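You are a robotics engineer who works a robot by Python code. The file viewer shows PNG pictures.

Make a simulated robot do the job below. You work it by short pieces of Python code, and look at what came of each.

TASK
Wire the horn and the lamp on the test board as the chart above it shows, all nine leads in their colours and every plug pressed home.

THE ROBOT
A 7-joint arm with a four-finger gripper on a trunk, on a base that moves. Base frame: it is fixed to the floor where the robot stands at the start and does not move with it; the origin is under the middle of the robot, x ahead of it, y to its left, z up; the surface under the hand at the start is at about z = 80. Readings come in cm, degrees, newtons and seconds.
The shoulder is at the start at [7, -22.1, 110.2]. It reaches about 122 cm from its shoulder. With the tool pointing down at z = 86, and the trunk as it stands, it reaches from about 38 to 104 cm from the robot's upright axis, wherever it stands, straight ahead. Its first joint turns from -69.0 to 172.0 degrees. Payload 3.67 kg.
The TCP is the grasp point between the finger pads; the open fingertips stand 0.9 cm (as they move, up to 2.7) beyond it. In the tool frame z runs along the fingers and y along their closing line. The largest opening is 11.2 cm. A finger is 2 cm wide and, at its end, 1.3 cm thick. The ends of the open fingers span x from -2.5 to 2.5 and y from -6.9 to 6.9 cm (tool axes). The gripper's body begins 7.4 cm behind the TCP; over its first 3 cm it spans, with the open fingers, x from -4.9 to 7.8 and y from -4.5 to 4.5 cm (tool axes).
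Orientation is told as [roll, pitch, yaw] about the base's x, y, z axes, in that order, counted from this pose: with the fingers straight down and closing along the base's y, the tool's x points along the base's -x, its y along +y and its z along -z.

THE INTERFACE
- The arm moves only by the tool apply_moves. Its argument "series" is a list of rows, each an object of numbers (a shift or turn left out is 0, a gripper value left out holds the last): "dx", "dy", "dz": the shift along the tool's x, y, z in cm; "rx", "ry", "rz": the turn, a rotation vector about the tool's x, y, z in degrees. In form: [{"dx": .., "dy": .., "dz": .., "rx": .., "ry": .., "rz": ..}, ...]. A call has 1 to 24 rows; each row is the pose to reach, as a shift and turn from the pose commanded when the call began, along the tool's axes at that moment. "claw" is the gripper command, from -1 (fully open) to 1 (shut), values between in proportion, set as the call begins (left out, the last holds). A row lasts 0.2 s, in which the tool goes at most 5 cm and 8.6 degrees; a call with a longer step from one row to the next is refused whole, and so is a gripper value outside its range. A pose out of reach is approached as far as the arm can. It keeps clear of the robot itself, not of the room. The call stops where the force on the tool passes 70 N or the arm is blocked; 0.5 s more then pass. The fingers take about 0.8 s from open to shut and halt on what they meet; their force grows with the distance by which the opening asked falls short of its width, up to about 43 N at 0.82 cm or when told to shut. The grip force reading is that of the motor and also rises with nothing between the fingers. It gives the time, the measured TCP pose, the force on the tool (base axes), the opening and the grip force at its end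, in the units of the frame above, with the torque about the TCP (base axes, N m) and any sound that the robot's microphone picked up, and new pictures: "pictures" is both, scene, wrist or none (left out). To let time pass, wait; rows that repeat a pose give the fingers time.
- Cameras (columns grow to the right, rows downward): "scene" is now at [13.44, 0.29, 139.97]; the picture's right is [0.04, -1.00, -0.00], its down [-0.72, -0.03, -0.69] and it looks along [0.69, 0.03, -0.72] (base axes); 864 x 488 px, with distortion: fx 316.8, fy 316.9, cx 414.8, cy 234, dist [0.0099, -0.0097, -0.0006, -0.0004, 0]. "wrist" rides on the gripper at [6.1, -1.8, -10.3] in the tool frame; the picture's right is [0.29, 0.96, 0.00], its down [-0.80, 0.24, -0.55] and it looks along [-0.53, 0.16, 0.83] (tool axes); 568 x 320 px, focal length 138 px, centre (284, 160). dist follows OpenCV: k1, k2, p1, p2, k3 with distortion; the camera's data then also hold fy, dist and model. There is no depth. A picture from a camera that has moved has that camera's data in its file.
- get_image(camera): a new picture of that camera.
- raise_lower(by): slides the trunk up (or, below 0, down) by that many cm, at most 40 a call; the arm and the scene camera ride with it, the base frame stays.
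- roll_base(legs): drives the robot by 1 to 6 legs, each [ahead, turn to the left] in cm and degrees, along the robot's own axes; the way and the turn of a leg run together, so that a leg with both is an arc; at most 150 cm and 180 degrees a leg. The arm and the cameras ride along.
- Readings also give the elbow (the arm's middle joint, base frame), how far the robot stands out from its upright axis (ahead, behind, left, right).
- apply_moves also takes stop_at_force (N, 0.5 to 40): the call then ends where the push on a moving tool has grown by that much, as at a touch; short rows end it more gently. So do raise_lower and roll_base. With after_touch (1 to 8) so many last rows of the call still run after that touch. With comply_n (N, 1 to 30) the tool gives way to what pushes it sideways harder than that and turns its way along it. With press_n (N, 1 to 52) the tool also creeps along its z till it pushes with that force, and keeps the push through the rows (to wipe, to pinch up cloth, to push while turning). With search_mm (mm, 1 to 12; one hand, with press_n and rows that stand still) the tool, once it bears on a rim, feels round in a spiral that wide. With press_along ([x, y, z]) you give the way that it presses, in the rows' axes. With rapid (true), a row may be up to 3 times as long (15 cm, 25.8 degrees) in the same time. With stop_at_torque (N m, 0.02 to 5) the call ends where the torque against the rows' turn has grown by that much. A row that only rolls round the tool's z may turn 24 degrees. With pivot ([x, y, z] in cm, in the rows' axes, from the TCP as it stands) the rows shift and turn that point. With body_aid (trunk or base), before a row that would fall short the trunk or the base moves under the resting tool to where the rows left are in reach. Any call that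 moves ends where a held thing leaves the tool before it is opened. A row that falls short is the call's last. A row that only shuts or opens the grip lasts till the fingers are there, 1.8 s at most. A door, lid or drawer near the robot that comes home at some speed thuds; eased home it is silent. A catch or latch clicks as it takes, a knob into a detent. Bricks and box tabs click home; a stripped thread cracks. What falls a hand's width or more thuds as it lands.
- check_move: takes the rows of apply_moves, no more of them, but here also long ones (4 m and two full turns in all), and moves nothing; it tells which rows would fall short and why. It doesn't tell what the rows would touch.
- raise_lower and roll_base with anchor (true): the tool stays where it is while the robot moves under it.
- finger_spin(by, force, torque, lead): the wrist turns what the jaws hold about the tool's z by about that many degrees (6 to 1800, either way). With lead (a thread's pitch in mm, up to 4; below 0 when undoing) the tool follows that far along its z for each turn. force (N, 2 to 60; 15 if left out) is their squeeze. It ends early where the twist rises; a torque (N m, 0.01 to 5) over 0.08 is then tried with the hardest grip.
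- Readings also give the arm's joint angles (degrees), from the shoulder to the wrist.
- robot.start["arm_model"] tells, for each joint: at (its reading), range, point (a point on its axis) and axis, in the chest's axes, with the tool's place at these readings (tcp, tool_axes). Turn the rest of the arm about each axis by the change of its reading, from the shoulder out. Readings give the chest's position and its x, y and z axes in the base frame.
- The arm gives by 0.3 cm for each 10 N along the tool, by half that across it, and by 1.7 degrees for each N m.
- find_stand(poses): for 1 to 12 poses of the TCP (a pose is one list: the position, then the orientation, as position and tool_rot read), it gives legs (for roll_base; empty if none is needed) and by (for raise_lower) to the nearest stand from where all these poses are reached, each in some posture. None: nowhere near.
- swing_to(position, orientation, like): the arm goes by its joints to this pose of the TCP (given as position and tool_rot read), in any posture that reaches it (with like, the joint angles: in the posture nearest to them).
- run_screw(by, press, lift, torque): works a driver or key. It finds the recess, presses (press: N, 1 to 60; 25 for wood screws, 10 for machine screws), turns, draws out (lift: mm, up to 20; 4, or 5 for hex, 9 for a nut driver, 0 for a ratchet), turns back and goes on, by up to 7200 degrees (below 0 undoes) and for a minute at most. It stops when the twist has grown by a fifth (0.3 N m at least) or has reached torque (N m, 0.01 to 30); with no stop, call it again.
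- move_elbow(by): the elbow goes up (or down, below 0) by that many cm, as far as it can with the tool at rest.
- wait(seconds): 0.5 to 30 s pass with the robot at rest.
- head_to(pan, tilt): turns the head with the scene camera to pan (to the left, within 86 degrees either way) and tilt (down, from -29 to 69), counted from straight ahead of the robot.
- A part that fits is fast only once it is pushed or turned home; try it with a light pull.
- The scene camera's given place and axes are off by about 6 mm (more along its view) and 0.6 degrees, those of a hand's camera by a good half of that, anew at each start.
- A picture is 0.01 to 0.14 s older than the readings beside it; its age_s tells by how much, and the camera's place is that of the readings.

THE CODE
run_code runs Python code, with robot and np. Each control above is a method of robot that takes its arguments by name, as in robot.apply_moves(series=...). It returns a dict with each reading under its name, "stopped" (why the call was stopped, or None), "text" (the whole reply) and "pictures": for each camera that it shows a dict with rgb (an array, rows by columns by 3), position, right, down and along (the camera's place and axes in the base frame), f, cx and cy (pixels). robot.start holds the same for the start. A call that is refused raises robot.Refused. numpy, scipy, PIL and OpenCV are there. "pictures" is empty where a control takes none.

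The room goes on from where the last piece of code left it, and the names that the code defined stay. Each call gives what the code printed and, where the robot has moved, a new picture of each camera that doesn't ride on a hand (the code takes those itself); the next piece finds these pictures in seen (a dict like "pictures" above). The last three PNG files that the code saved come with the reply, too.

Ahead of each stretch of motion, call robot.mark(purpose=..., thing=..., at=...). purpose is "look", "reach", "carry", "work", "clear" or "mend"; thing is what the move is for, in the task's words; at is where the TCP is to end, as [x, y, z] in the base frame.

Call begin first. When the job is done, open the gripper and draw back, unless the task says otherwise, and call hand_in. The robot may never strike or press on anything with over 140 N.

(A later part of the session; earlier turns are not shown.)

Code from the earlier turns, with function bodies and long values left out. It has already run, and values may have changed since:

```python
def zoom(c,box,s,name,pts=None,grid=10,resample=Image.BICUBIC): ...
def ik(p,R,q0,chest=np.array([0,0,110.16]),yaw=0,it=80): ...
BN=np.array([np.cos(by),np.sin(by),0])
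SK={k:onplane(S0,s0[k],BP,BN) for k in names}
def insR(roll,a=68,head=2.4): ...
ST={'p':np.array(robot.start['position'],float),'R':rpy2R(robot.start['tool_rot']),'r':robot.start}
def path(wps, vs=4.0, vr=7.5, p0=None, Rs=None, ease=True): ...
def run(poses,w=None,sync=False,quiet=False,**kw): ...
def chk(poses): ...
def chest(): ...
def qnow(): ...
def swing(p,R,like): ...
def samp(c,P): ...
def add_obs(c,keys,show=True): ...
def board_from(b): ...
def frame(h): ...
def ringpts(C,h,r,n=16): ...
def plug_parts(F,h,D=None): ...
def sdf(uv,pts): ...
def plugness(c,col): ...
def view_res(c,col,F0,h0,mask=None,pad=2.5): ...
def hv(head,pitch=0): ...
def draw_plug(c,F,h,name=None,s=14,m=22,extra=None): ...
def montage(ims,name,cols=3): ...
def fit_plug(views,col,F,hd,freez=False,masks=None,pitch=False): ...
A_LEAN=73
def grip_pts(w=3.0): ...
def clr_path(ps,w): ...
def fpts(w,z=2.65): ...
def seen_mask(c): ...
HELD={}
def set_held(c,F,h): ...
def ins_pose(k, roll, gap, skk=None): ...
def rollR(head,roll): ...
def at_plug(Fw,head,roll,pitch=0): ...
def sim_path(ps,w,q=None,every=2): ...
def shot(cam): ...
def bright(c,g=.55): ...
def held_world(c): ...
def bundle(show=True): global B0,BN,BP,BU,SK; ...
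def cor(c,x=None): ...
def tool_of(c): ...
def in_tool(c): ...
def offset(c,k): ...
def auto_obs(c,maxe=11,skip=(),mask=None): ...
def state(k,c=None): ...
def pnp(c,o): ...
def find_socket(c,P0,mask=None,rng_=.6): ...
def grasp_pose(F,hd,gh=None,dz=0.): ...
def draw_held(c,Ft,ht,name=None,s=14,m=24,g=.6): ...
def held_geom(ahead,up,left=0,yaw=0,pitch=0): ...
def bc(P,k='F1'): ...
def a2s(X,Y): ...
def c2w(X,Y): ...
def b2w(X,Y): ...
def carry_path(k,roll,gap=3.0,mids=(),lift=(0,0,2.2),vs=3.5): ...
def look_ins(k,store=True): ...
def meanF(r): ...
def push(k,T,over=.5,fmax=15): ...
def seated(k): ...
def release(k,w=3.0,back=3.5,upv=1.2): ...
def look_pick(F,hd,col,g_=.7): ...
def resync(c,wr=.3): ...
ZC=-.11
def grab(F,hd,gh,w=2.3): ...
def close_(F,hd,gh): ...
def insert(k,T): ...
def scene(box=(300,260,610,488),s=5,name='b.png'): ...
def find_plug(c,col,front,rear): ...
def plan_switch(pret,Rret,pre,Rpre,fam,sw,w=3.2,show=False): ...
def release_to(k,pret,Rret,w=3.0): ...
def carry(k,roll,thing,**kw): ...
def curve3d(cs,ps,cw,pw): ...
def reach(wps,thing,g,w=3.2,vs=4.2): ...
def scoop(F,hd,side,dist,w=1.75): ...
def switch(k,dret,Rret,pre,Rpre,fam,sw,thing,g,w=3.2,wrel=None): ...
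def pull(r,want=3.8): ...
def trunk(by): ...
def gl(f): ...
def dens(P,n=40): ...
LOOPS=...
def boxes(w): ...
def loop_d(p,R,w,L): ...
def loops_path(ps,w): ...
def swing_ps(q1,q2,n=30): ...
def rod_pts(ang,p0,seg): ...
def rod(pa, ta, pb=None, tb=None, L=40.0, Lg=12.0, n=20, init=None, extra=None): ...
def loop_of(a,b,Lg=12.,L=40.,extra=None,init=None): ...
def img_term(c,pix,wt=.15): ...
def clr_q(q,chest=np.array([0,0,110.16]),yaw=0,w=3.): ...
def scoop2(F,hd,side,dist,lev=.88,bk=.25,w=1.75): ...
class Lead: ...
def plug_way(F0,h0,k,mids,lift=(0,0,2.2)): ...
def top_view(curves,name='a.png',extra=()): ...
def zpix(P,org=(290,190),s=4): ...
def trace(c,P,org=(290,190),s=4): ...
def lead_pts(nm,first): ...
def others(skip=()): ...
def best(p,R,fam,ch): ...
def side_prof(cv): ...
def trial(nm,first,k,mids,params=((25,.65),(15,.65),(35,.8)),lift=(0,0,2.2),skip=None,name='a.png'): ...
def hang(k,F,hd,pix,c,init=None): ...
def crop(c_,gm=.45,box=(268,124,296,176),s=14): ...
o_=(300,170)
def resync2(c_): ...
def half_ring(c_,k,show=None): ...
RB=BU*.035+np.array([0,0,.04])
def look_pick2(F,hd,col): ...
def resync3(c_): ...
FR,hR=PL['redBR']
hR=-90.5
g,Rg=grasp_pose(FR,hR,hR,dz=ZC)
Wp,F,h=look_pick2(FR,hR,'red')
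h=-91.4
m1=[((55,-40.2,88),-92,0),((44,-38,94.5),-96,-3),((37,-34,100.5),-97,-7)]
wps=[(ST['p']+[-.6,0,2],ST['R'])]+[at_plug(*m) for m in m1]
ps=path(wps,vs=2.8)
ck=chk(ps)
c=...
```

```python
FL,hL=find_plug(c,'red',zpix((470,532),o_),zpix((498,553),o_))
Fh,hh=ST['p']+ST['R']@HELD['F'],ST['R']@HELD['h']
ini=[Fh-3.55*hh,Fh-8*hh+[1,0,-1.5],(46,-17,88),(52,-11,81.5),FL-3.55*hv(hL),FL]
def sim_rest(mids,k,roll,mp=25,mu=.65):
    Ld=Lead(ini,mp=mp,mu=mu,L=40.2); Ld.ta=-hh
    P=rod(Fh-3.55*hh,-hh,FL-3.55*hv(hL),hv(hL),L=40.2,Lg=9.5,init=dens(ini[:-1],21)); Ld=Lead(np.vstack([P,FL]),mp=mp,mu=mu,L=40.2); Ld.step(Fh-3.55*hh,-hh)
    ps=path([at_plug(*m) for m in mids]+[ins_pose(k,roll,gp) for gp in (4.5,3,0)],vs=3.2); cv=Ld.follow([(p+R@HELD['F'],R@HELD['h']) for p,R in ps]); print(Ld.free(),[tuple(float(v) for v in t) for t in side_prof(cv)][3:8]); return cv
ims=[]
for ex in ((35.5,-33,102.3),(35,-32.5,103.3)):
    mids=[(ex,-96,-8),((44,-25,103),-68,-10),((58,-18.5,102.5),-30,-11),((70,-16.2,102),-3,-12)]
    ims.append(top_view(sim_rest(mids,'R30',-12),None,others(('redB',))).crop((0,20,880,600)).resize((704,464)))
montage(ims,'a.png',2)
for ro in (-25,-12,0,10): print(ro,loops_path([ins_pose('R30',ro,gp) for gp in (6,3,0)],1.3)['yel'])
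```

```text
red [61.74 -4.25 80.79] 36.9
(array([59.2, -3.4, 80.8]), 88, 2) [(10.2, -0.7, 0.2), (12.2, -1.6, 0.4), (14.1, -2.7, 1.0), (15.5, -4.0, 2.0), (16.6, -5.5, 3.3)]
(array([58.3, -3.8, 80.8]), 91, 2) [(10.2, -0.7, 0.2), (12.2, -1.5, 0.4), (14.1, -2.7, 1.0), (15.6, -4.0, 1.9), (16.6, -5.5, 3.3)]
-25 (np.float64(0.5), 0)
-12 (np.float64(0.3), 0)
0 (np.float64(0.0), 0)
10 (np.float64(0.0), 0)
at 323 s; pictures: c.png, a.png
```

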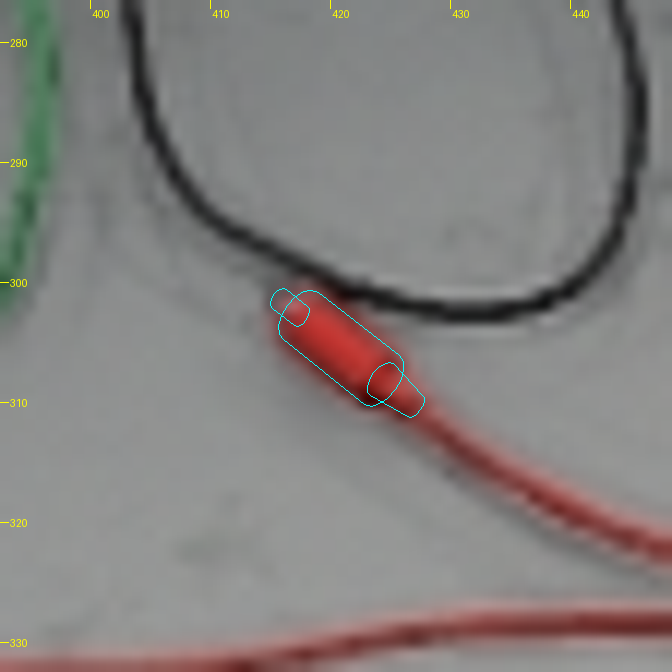

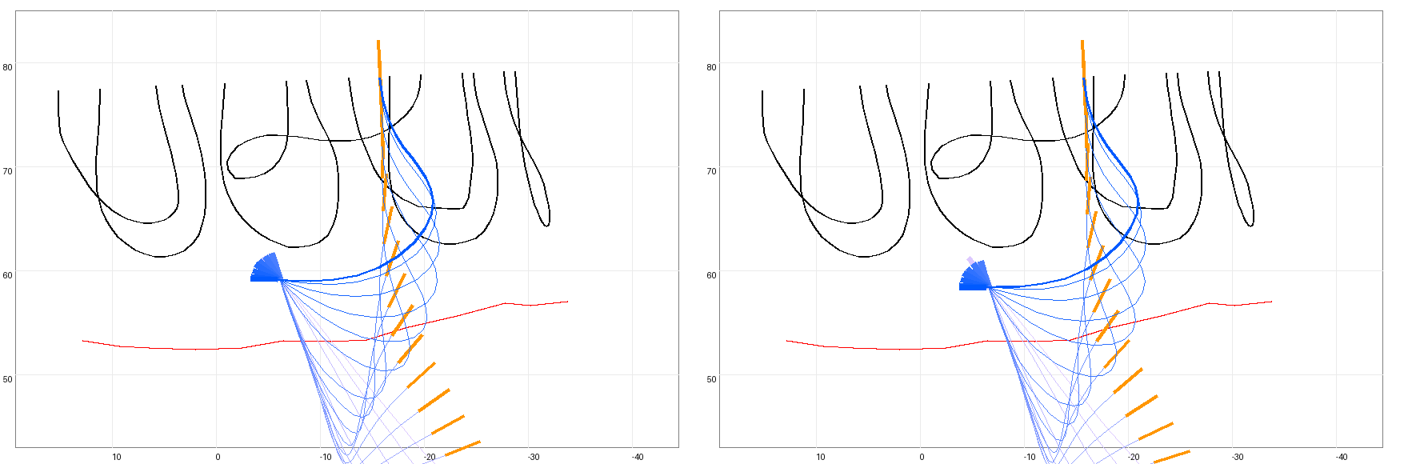

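```python
mids=[((34.8,-32.5,103.5),-96,-8),((45,-28.5,104),-68,-10),((59,-21.5,104),-32,-11),((71,-16.6,103.2),-5,-12),((76,-16,102),1,-12)]
pin_,Rin=ins_pose('R30',-12,3)
ps=path([at_plug(*m) for m in mids]+[(pin_,Rin)],vs=3.3); q=sim_path(ps,1.3,every=3); print(loops_path(ps,1.3)); ck=chk(ps+[ins_pose('R30',-12,-.5)])
if 'every row' in ck['text']:
    robot.mark(purpose='carry',thing='red lead, right plug to RELAY 30',at=pin_.tolist())
    r=run(ps); Wc,T=look_ins('R30'); d_=half_ring(Wc,'R30')-RB
    c=scene(box=(300,170,620,410),s=4)
```

```text
0 [ 36.7 -29.9 104.2] [162.  -4.  15. 128. 119.  90. 142.] True grip [20.6 35.4 19.6] arm [25.4 34.7 23.4] elb [ 11. -18. 148.]
3 [ 39.5 -26.6 106.3] [166.  -3.  21. 129. 109.  86. 136.] True grip [22.7 35.2 22.9] arm [27.5 37.8 23.4] elb [  8. -18. 149.]
6 [ 47.1 -23.4 106.4] [165.  -1.  23. 129.  92.  77. 131.] True grip [22.8 28.3 25.9] arm [27.6 37.5 23.4] elb [  9. -19. 149.]
9 [ 54.4 -19.9 106.4] [163.   2.  22. 128.  73.  66. 129.] True grip [22.7 20.7 29.9] arm [27.6 36.4 23.2] elb [ 10. -22. 149.]
12 [ 62.8 -16.7 106.1] [158.   8.  21. 124.  50.  54. 128.] True grip [22.4 13.6 33.4] arm [27.2 32.1 17.8] elb [ 14. -28. 147.]
15 [ 72.  -15.5 104.5] [150.  15.  21. 115.  30.  43. 126.] True grip [20.8  6.1 32.9] arm [25.6 23.8 11.4] elb [ 20. -34. 142.]
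17 [ 75.5 -15.3 103.6] [147.  15.  21. 110.  27.  40. 126.] True grip [19.9  3.4 32.8] arm [24.8 20.3 11.1] elb [ 22. -34. 140.]
{'SIN-F3': (np.float64(16.3), 17), 'E2-R85': (np.float64(5.3), 17), 'H--E3': (np.float64(14.9), 17), 'L--E1': (np.float64(15.4), 17), 'yel': (np.float64(0.9), 16), 'SOUT-L+': (np.float64(21.4), 17), 'H+-R87': (np.float64(9.1), 17)}
19 rows: every row is in reach
t 326.8 pos [75.27, -15.4, 103.58] rot [36.0, 69.3, -143.4] F [-0.8, 0.6, -0.6] T [-0.03, 0.03, 0.0] w 1.27 gf 42.8 
  q [146.8, 15.5, 21.4, 110.1, 27.5, 40.4, 125.1] elbow [22.28, -34.57, 140.32] chest [-15.01, 0.07, 99.99] stopped: None
  > joints allow a turn about the tool's z of: [140.0, -90.0]
  err [-0.22 -0.05 -0.04] [ 0.01 -0.   -0.02]
BIN [-0.04  0.11] 8.9 0.9  | 
pnp [-0.03  0.05  0.01] [-0.06 -0.03 -0.06] rms px 0.01
R30 tip: gap 2.51  left -0.00  up -0.09  axis: left -0.1 up -0.2 deg
R30 ring offset left,up [0.09 0.02] rms 11.8
at 327 s; pictures: scene, a.png, b.png
```

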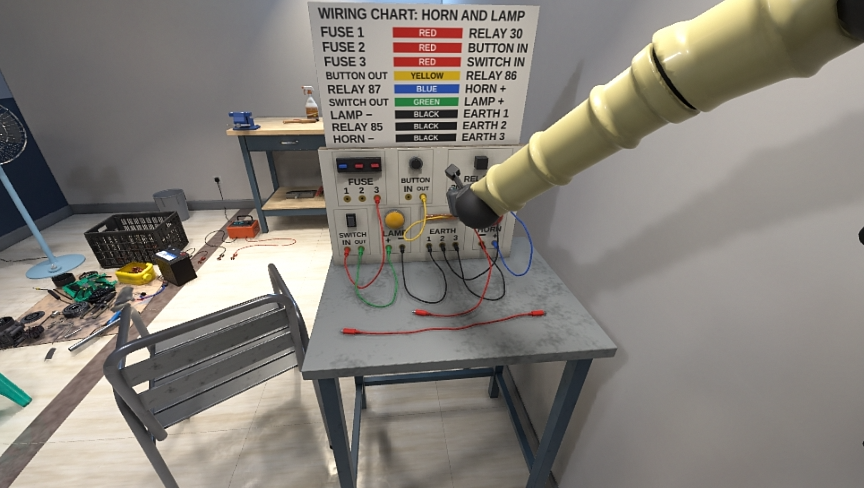

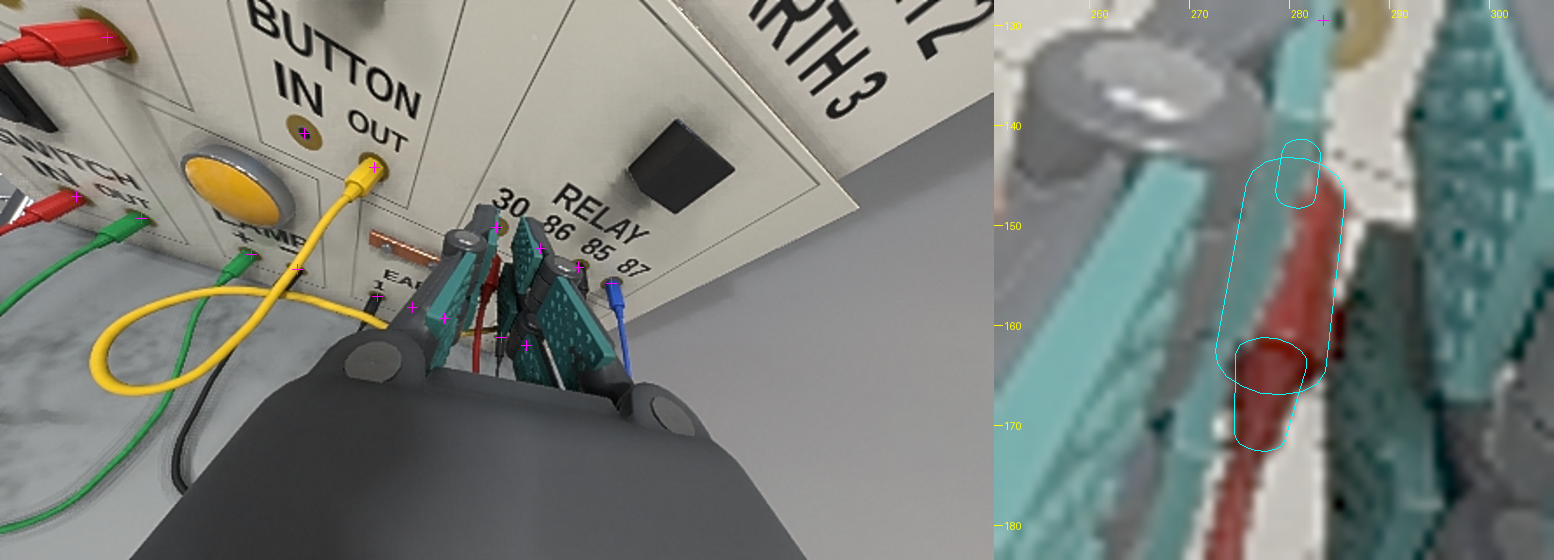

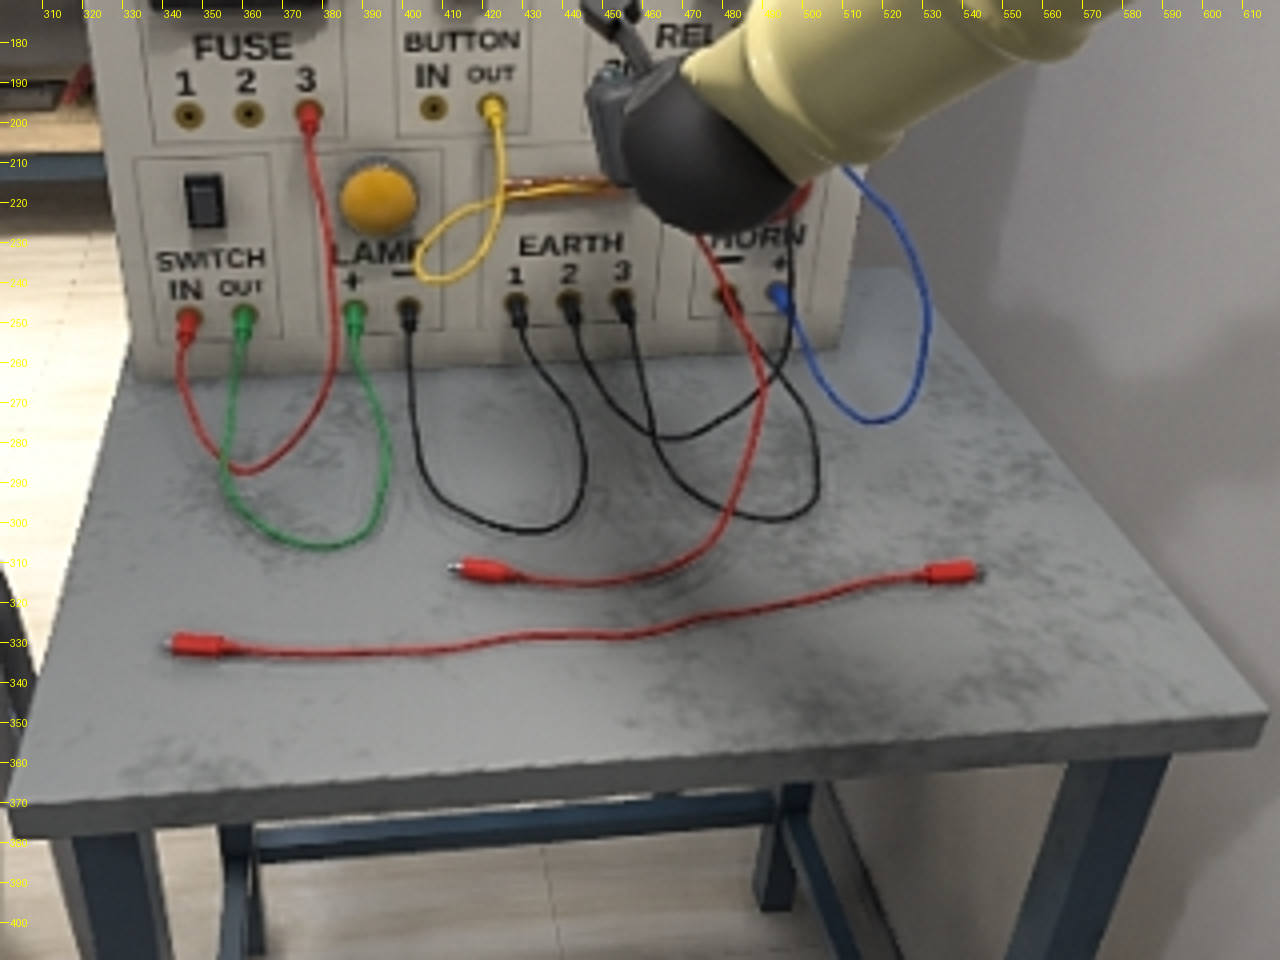

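```python
ok=insert('R30',T-.7*d_)
c=scene(box=(380,200,560,350),s=7)
```

```text
t 330.2 pos [78.48, -15.16, 103.69] rot [35.3, 68.6, -144.3] F [-3.5, -2.8, 2.8] T [-0.06, 0.06, -0.06] w 1.27 gf 43.4 
  q [144.8, 13.8, 21.0, 105.1, 29.4, 37.3, 123.9] elbow [23.95, -32.91, 139.75] chest [-15.15, -0.07, 100.03] stopped: stopped in row 14: the force on the tool changed by as much as was asked; the commanded pose now lies on the row's line, as far along as the tool got
  > joints allow a turn about the tool's z of: [140.0, -90.0]
  > heard: snap
  > stopped in row 14: the force on the tool changed by as much as was asked; the commanded pose now lies on the row's line, as far along as the tool got
  err [-0.72 -0.01 -0.01] [-0.2   0.71 -0.27]
pull N 3.8 [] None
BIN [ 0.06 -0.12] 8.3 0.9  | 
pnp [ 0.03 -0.05  0.  ] [0.05 0.03 0.06] rms px 0.01
R30 tip: gap -0.65  left 0.07  up 0.04  axis: left -0.2 up -0.2 deg
socket from finger corner: ahead,left,up [ 1.78 -0.09  0.67]
SEATED
at 331 s; pictures: scene, a.png, b.png
```

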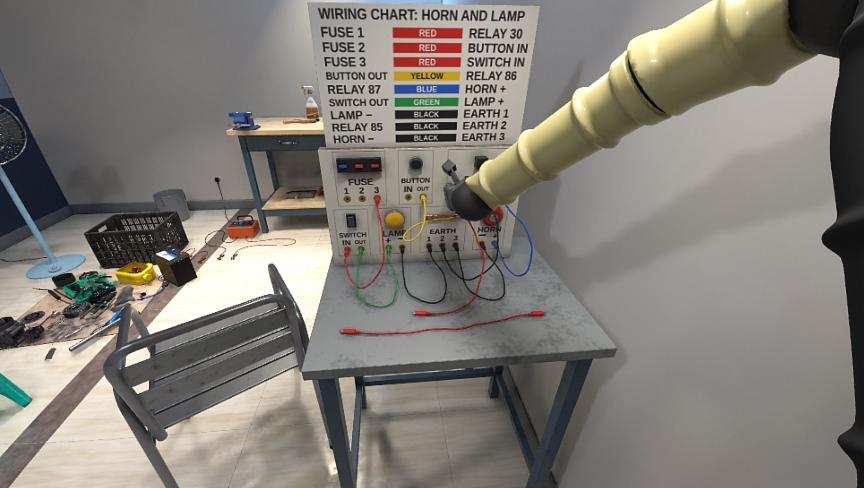

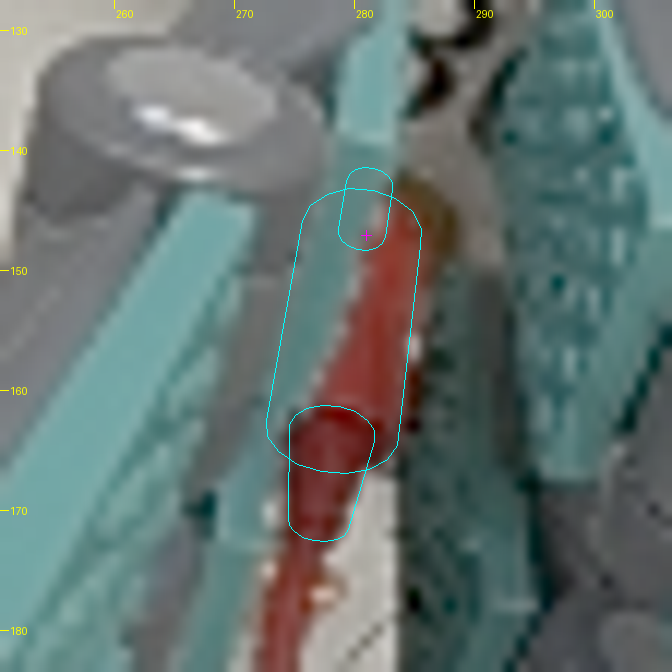

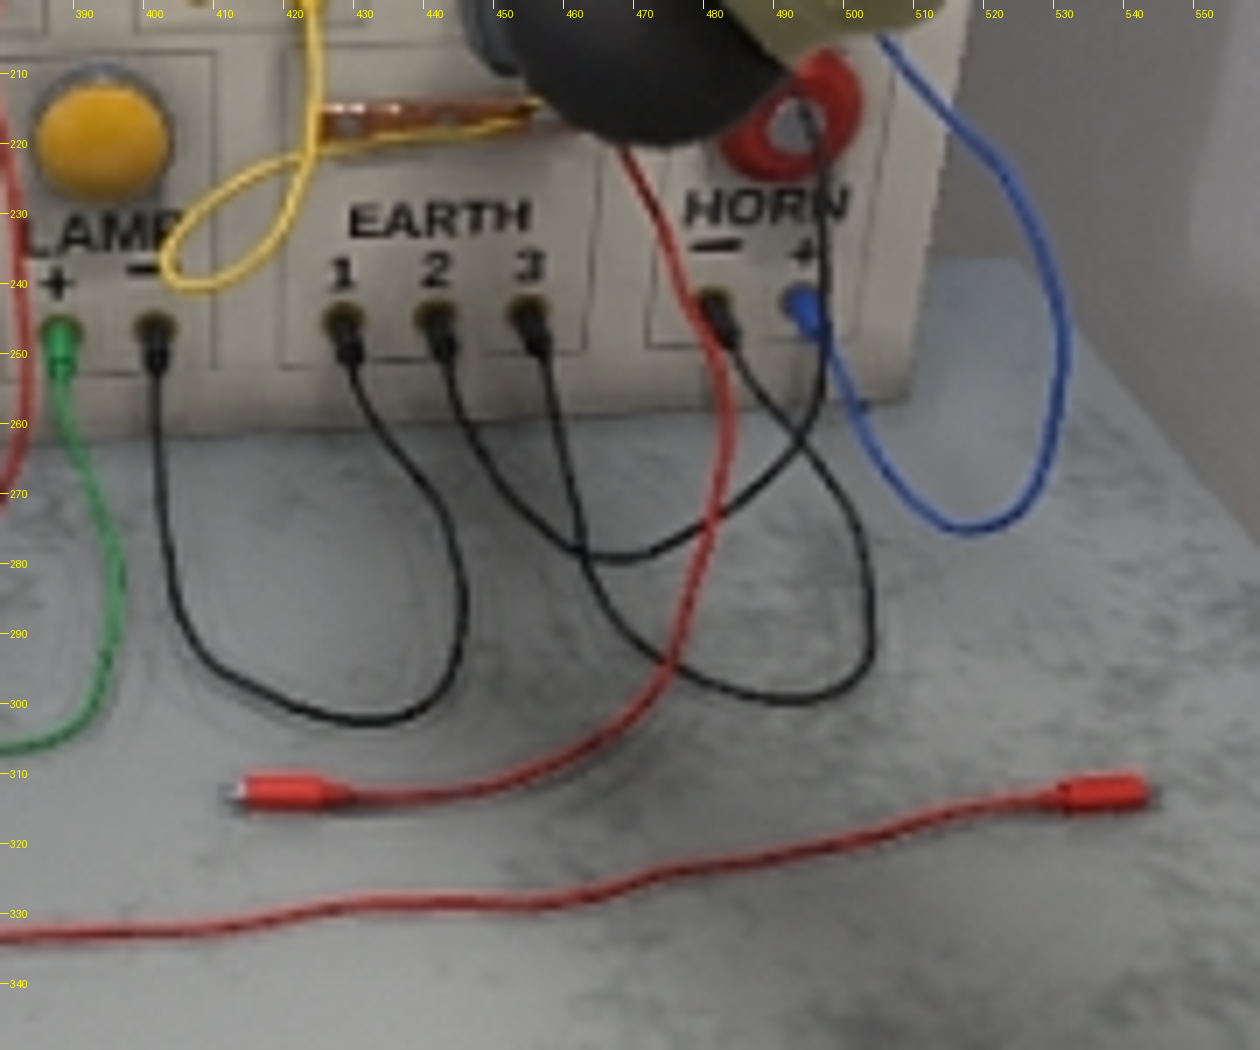

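```python
o2=(380,200)
FL,hL=find_plug(c,'red',zpix((247,792),o2,7),zpix((322,793),o2,7))
g,Rg=grasp_pose(FL,hL,hL,dz=ZC); print(g,best(g,Rg,'A',chest()))
LOOPS['red']=hang('R30',FL,hL,zpix([(628,155),(670,250),(718,370),(726,450),(700,570),(665,680),(590,750),(500,787),(410,798)],o2,7),c); print(LOOPS['red'][::3].round(1).tolist())
Q=(LOOPS['red']-g)@Rg; print(Q[::-2][:12].round(1).tolist())
dret=[-12,0,3]; Rret=insR(-10,A_LEAN,4); pret=ST['p']+np.array(dret)
pre=g+[-4,-1,11.5]; Rpre=insR(5,A_LEAN,hL-18)
for sw in (-5,3):
    q2=plan_switch(pret,Rret,pre,Rpre,'A',sw,2.5); q1,_=ik(pret,Rret,qnow(),chest())
    print(loops_path(swing_ps(q1,q2),2.5))
    ps=path([(g+[-1,0,4.5],insR(0,A_LEAN,hL-5)),(g+[0,0,1.7],Rg)],p0=pre,Rs=Rpre); sim_path(ps+[(g,Rg)],2.6,q=q2,every=9); print(loops_path(ps,2.5))
```

```text
red [58.37 -3.42 80.79] 84.0
[57.98 -7.1  83.29] (np.float64(19.81146740314506), np.int64(7))
[[78.6, -15.8, 101.2], [75.7, -16.3, 100.4], [73.4, -17.4, 98.7], [71.5, -18.6, 96.5], [69.9, -19.7, 94.1], [68.4, -20.8, 91.6], [66.8, -21.1, 89.0], [65.2, -20.6, 86.5], [63.3, -19.6, 84.2], [61.4, -18.2, 82.3], [59.7, -15.9, 81.1], [58.5, -13.1, 80.6], [57.9, -10.0, 80.6], [58.0, -6.9, 80.8]]
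[[-2.3, -0.0, 0.9], [-3.1, 0.1, -1.0], [-3.7, 0.5, -3.0], [-4.3, 1.2, -4.8], [-4.6, 2.1, -6.6], [-4.5, 3.2, -8.4], [-4.1, 4.5, -9.9], [-3.2, 6.0, -11.1], [-2.0, 7.3, -12.1], [-0.7, 8.6, -13.0], [0.9, 9.7, -13.8], [2.6, 10.8, -14.3]]
from [155.  19.  22. 122.  28.  43. 126.] to [ 149.   -1.   -8.  123.  -81.   72. -147.] True elbow [ 22. -22. 143.] clear [11.2  8.7  7.7]
  gripper sweeps [ 44.4 -25.6  91.4] [ 71.2  -3.7 118.9]
{'SIN-F3': (np.float64(11.1), 21), 'E2-R85': (np.float64(8.4), 15), 'H--E3': (np.float64(14.6), 29), 'L--E1': (np.float64(12.2), 29), 'yel': (np.float64(3.6), 11), 'SOUT-L+': (np.float64(15.3), 27), 'H+-R87': (np.float64(10.8), 17), 'red': (np.float64(5.4), 5)}
0 [54.9 -7.7 92.9] [ 145.   -1.   -7.  120.  -83.   73. -149.] True grip [ 9.3 20.9 30.9] arm [14.1 26.7 20.3] elb [ 24. -22. 141.]
4 [58.  -7.1 83.3] [ 132.   -0.   -7.  108.  -93.   79. -155.] True grip [-0.1 19.8 31.8] arm [ 4.6 19.1 19.8] elb [ 33. -23. 132.]
{'SIN-F3': (np.float64(9.8), 2), 'E2-R85': (np.float64(4.9), 3), 'H--E3': (np.float64(3.7), 3), 'L--E1': (np.float64(2.2), 3), 'yel': (np.float64(9.9), 1), 'SOUT-L+': (np.float64(7.6), 3), 'H+-R87': (np.float64(4.7), 3), 'red': (np.float64(0.8), 3)}
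from [155.  19.  22. 122.  28.  43. 126.] to [ 149.    6.   -3.  123.  -84.   65. -148.] True elbow [ 21. -27. 143.] clear [11.2  8.9  7.7]
  gripper sweeps [ 44.4 -25.4  91.4] [ 71.   -3.7 118.9]
{'SIN-F3': (np.float64(11.2), 21), 'E2-R85': (np.float64(8.8), 16), 'H--E3': (np.float64(14.6), 29), 'L--E1': (np.float64(12.2), 29), 'yel': (np.float64(4.0), 12), 'SOUT-L+': (np.float64(15.4), 28), 'H+-R87': (np.float64(11.2), 17), 'red': (np.float64(5.7), 5)}
0 [54.9 -7.7 92.9] [ 146.    6.   -3.  120.  -86.   66. -150.] True grip [ 9.3 20.9 30.9] arm [14.1 26.7 18. ] elb [ 24. -27. 141.]
4 [58.  -7.1 83.3] [ 132.    6.   -2.  108.  -98.   72. -155.] True grip [-0.1 19.8 31.8] arm [ 4.6 19.1 18. ] elb [ 33. -27. 132.]
{'SIN-F3': (np.float64(9.8), 2), 'E2-R85': (np.float64(4.9), 3), 'H--E3': (np.float64(3.7), 3), 'L--E1': (np.float64(2.2), 3), 'yel': (np.float64(9.9), 1), 'SOUT-L+': (np.float64(7.6), 3), 'H+-R87': (np.float64(4.7), 3), 'red': (np.float64(0.8), 3)}
at 331 s; pictures: c.png
```

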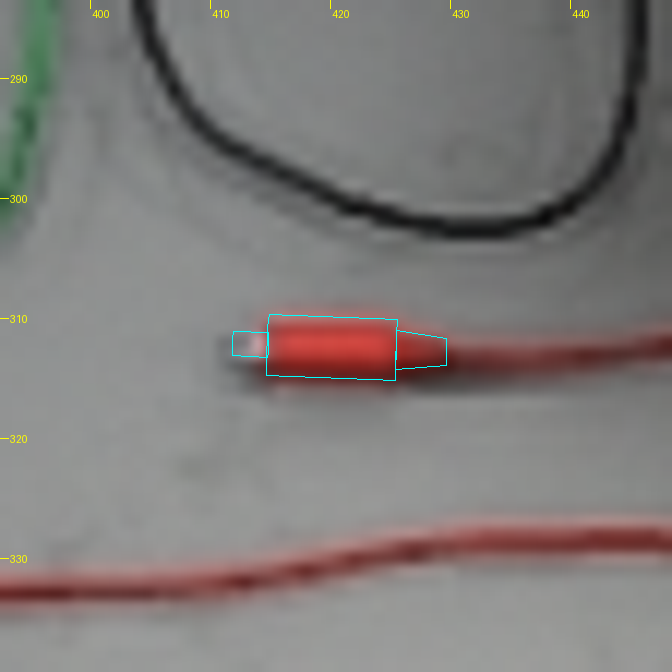

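```python
r=switch('R30',dret,Rret,pre,Rpre,'A',-2,'red lead, left plug',g,w=2.4)
if r and not r['stopped']:
    c=scene(box=(300,170,620,410),s=4)
    r=reach([(g+[-1,0,4.5],insR(0,A_LEAN,hL-5)),(g+[0,0,1.7],Rg)],'red lead, left plug',g,w=2.4,vs=3.6)
    Wp,F,h=look_pick2(FL,hL,'red')
```

```text
from [155.  19.  22. 122.  28.  43. 126.] to [ 149.    1.   -6.  123.  -82.   69. -147.] True elbow [ 22. -24. 143.] clear [11.2  8.8  7.7]
  gripper sweeps [ 44.4 -25.5  91.4] [ 71.1  -3.7 118.9]
t 333.6 pos [66.28, -15.2, 106.59] rot [30.7, 70.3, -146.5] F [0.3, 0.2, -0.2] T [0.01, 0.01, 0.01] w 2.36 gf 0.1 
  q [155.5, 19.6, 22.1, 121.8, 27.7, 42.5, 125.9] elbow [15.6, -38.4, 143.99] chest [-15.13, -0.06, 100.02] stopped: None
  > joints allow a turn about the tool's z of: [140.0, -110.0]
  err [-0.17 -0.05 -0.08] [0.08 0.12 0.28]
[ 149.    1.   -6.  123.  -82.   69. -147.] [11.2  8.9  7.2]
t 341.4 pos [54.03, -8.13, 94.7] rot [-16.7, 72.3, -129.8] F [-0.6, -0.4, -0.3] T [-0.01, -0.04, -0.01] w 2.36 gf 0.0 
  q [149.0, 1.0, -6.4, 123.0, -81.9, 69.8, -147.3] elbow [21.66, -23.37, 142.52] chest [-15.13, -0.06, 100.0] stopped: None
5 rows; clear [ 1.6 18.8 19.8] elbow y -24 -24 j7 -154 -149 end [ 133.    2.   -6.  108.  -95.   77. -154.]
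6 rows: every row is in reach
t 342.9 pos [58.07, -7.17, 85.07] rot [-0.8, 73.2, -96.8] F [0.2, -0.1, -0.3] T [0.02, 0.0, 0.01] w 2.36 gf 0.0 
  q [133.5, 1.6, -5.6, 108.0, -95.2, 77.1, -153.5] elbow [32.16, -23.93, 132.89] chest [-15.11, -0.06, 100.0] stopped: None
  > joints allow a turn about the tool's z of: [320.0, -20.0]
  err [ 0.09 -0.07  0.08] [0.22 0.21 0.  ]

plug [58.36 -3.31 80.79] 85.8 moved [-0.01  0.1   0.  ]
tool-cmd [ 0.06  0.09 -0.03] read-cmd [ 0.09 -0.07  0.08]
at 343 s; pictures: scene, b.png, a.png
```

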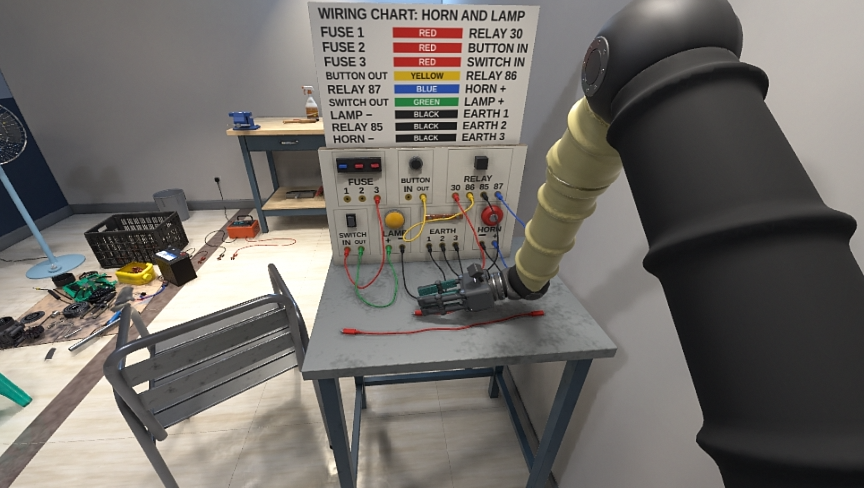

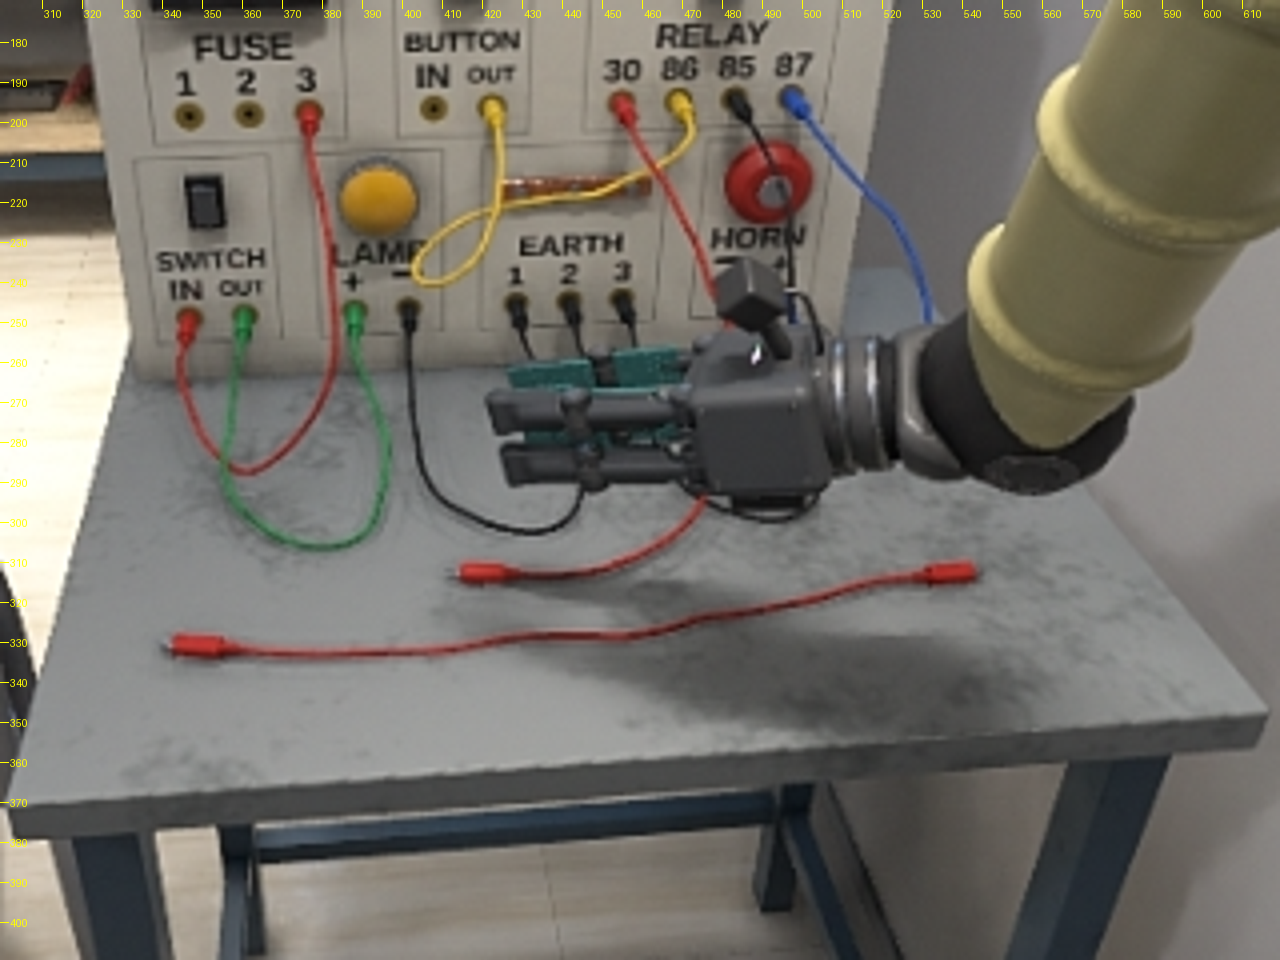

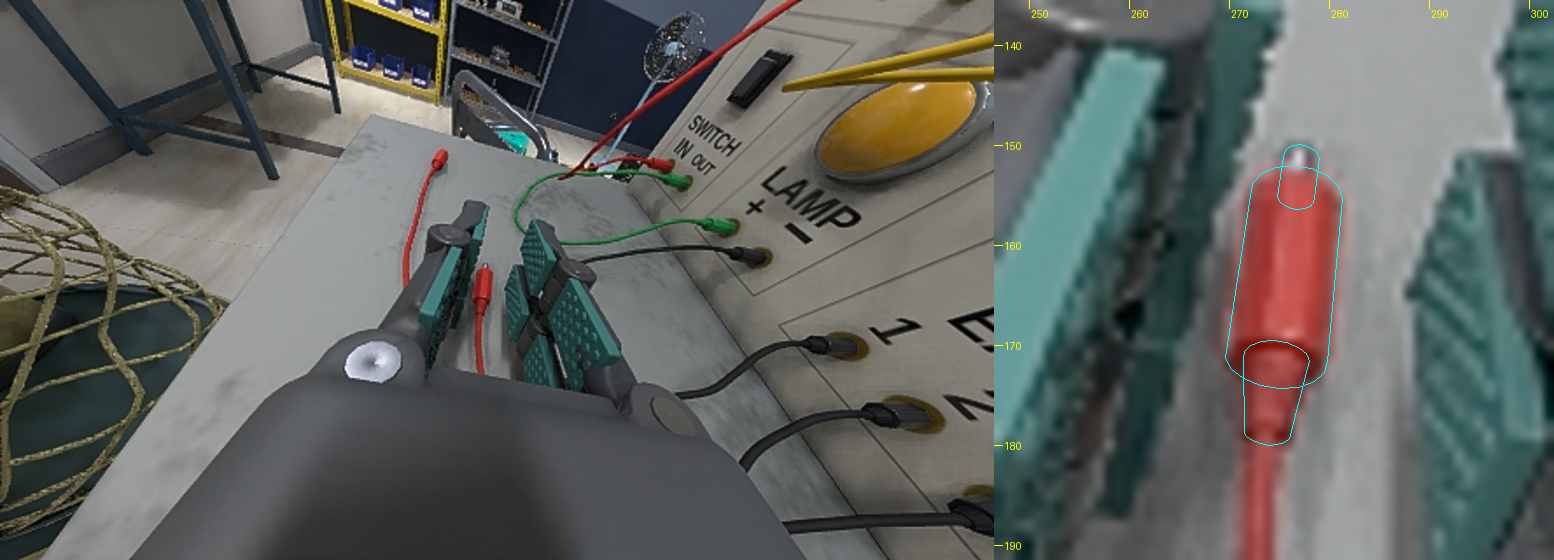

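```python
resync3(Wp); h=85.3; Wg=grab(F,h,h,w=2.0)
```

```text
t 344.4 pos [58.14, -7.09, 83.22] rot [-0.7, 73.2, -95.8] F [-0.5, 0.1, 0.3] T [-0.01, 0.0, -0.01] w 1.96 gf 0.1 
  q [131.6, 1.7, -5.5, 107.1, -95.8, 77.4, -154.6] elbow [33.4, -23.83, 131.73] chest [-15.12, -0.07, 100.0] stopped: None
  > joints allow a turn about the tool's z of: [320.0, -20.0]
  err [ 0.08 -0.08 -0.07] [ 0.22  0.18 -0.43]
t 344.9 pos [57.98, -7.03, 83.1] rot [-0.7, 73.1, -95.3] F [-0.4, 0.9, 0.4] T [0.0, -0.04, -0.06] w 1.27 gf 42.5 
  q [131.5, 1.7, -5.6, 106.9, -96.3, 77.7, -154.5] elbow [33.33, -24.22, 131.63] chest [-15.12, -0.07, 100.0] stopped: None
  > mean force: [-0.07, -0.04, 0.26]
  > joints allow a turn about the tool's z of: [320.0, -20.0]
  err [-0.08 -0.02 -0.19] [0.12 0.19 0.07]

corner [58.11 -5.16 80.03] tool-cmd [-0.15 -0.18 -0.01] ahead 1.86 up 0.76
at 345 s; pictures: scene, a.png
```

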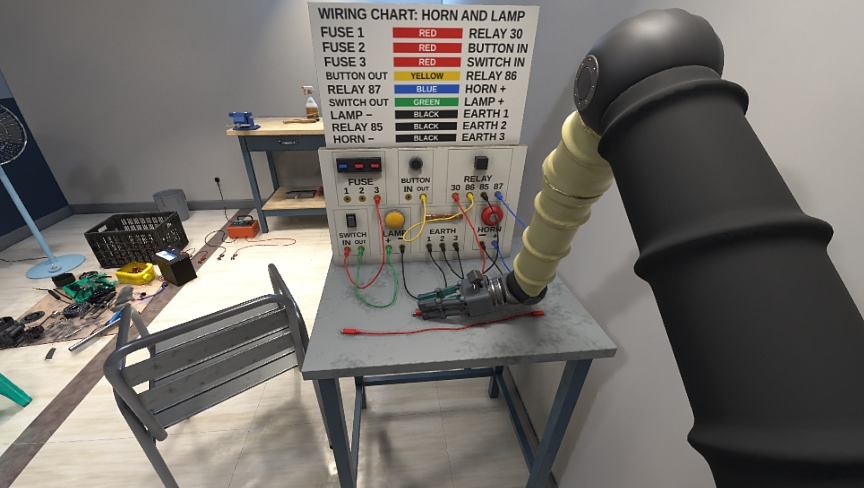

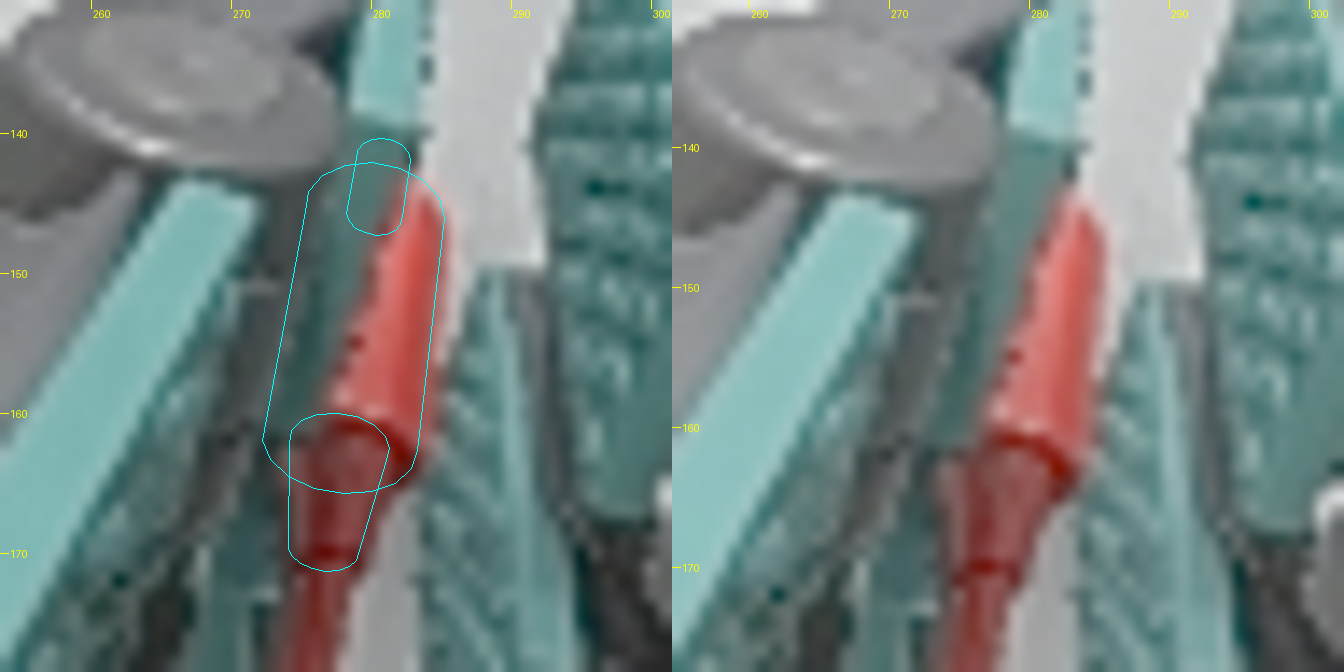

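```python
HELD['F'],HELD['h']=held_geom(1.8,.75,-.01); LOOPS.pop('red')
mids=[((57.5,-1.5,89),76,8),((59.5,4,98),58,22),((66,10,102.3),34,36),((73.5,13,101.8),12,44)]
ps,Rin=carry_path('F1',45,mids=mids); q=sim_path(ps+[ins_pose('F1',45,0)],1.3,every=3); print(loops_path(ps+[ins_pose('F1',45,0)],1.3))
print([round(np.linalg.norm(p_+R_@(HELD['F']-3.55*HELD['h'])-(SK['R30']-BN*3.55)),1) for p_,R_ in ps])
```

```text
0 [58.1 -7.  85.1] [ 133.    1.   -6.  107.  -96.   78. -153.] True grip [ 1.8 19.2 31.9] arm [ 6.4 18.2 19.9] elb [ 32. -24. 133.]
3 [57.1 -3.7 94.5] [ 145.   -1.   -3.  116.  -85.   72. -136.] True grip [10.8 18.3 34.8] arm [15.4 23.6 23.3] elb [ 25. -21. 141.]
6 [ 58.9   1.6 101.4] [ 153.   -5.    3.  119.  -68.   61. -120.] True grip [17.5 17.  40.8] arm [21.9 25.7 23.3] elb [ 18. -17. 145.]
9 [ 63.5   6.6 104.3] [ 156.  -10.    9.  117.  -45.   50. -112.] True grip [20.4 12.8 46.5] arm [24.3 26.5 23.3] elb [ 16. -12. 145.]
12 [ 69.5  10.2 103.7] [ 155.  -22.   10.  111.  -15.   41. -111.] True grip [19.8  7.5 52.1] arm [23.2 24.5 23.3] elb [ 16.  -2. 142.]
15 [ 74.3  11.9 103. ] [ 151.  -23.   14.  103.   11.   34. -129.] True grip [19.1  3.4 55.3] arm [22.3 20.9 23.3] elb [ 18.  -1. 140.]
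16 [ 77.3  12.  103. ] [ 148.  -22.   12.   98.   10.   32. -129.] True grip [19.1  0.4 55.5] arm [22.3 17.9 23.3] elb [ 20.  -2. 139.]
{'SIN-F3': (np.float64(2.1), 16), 'E2-R85': (np.float64(4.6), 0), 'H--E3': (np.float64(3.7), 0), 'L--E1': (np.float64(2.5), 0), 'yel': (np.float64(8.2), 3), 'SOUT-L+': (np.float64(7.7), 0), 'H+-R87': (np.float64(4.0), 0)}
[np.float64(29.0), np.float64(27.8), np.float64(27.4), np.float64(26.8), np.float64(26.6), np.float64(26.9), np.float64(27.3), np.float64(27.7), np.float64(28.0), np.float64(28.4), np.float64(28.6), np.float64(28.9), np.float64(29.2), np.float64(29.7), np.float64(29.8), np.float64(29.7)]
at 345 s; pictures: none, as the robot has not moved
```

```python
mids=[((57.5,-1.5,89),76,6),((59.5,4,98),58,18),((66,10,102.3),34,32),((73.5,13,101.8),12,41)]
Wc,T=carry('F1',42,'red lead, left plug to FUSE 1',mids=mids)
d_=half_ring(Wc,'F1')-RB
c=scene(box=(300,170,620,410),s=4)
```

```text
16 rows; clear [ 4.9  3.4 20.6] elbow y -23 -1 j7 -149 -114 end [ 151.  -23.   14.  103.   12.   33. -133.]
17 rows: every row is in reach
t 347.2 pos [58.02, -7.04, 83.29] rot [-0.8, 73.1, -95.3] F [-0.6, -0.3, 2.1] T [0.04, -0.01, 0.0] w 1.27 gf 42.8 
  q [129.5, 25.5, 14.9, 106.9, -117.2, 53.1, -146.5] elbow [30.62, -43.66, 127.38] chest [-15.11, -0.03, 100.02] stopped: stopped in row 1: the arm was blocked (forearm on something outside); the commanded pose is now the measured one
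  > joints allow a turn about the tool's z of: [320.0, -60.0]
  > the forearm leant on something, up to 30 N
  > stops so far: 1
  > stopped in row 1: the arm was blocked (forearm on something outside); the commanded pose is now the measured one
  err [-16.25 -19.   -19.75] [-32.69 -31.65  79.03]

F1 tip: gap 23.17  left -15.56  up -20.42  axis: left 56.9 up 0.1 deg
numpy/_core/fromnumeric.py:3860: RuntimeWarning: Mean of empty slice.
  return _methods._mean(a, axis=axis, dtype=dtype,
numpy/_core/_methods.py:144: RuntimeWarning: invalid value encountered in scalar divide
  ret = ret.dtype.type(ret / rcount)
F1 ring offset left,up [-0.15 -0.15] rms nan
at 347 s; pictures: scene, a.png, b.png
```

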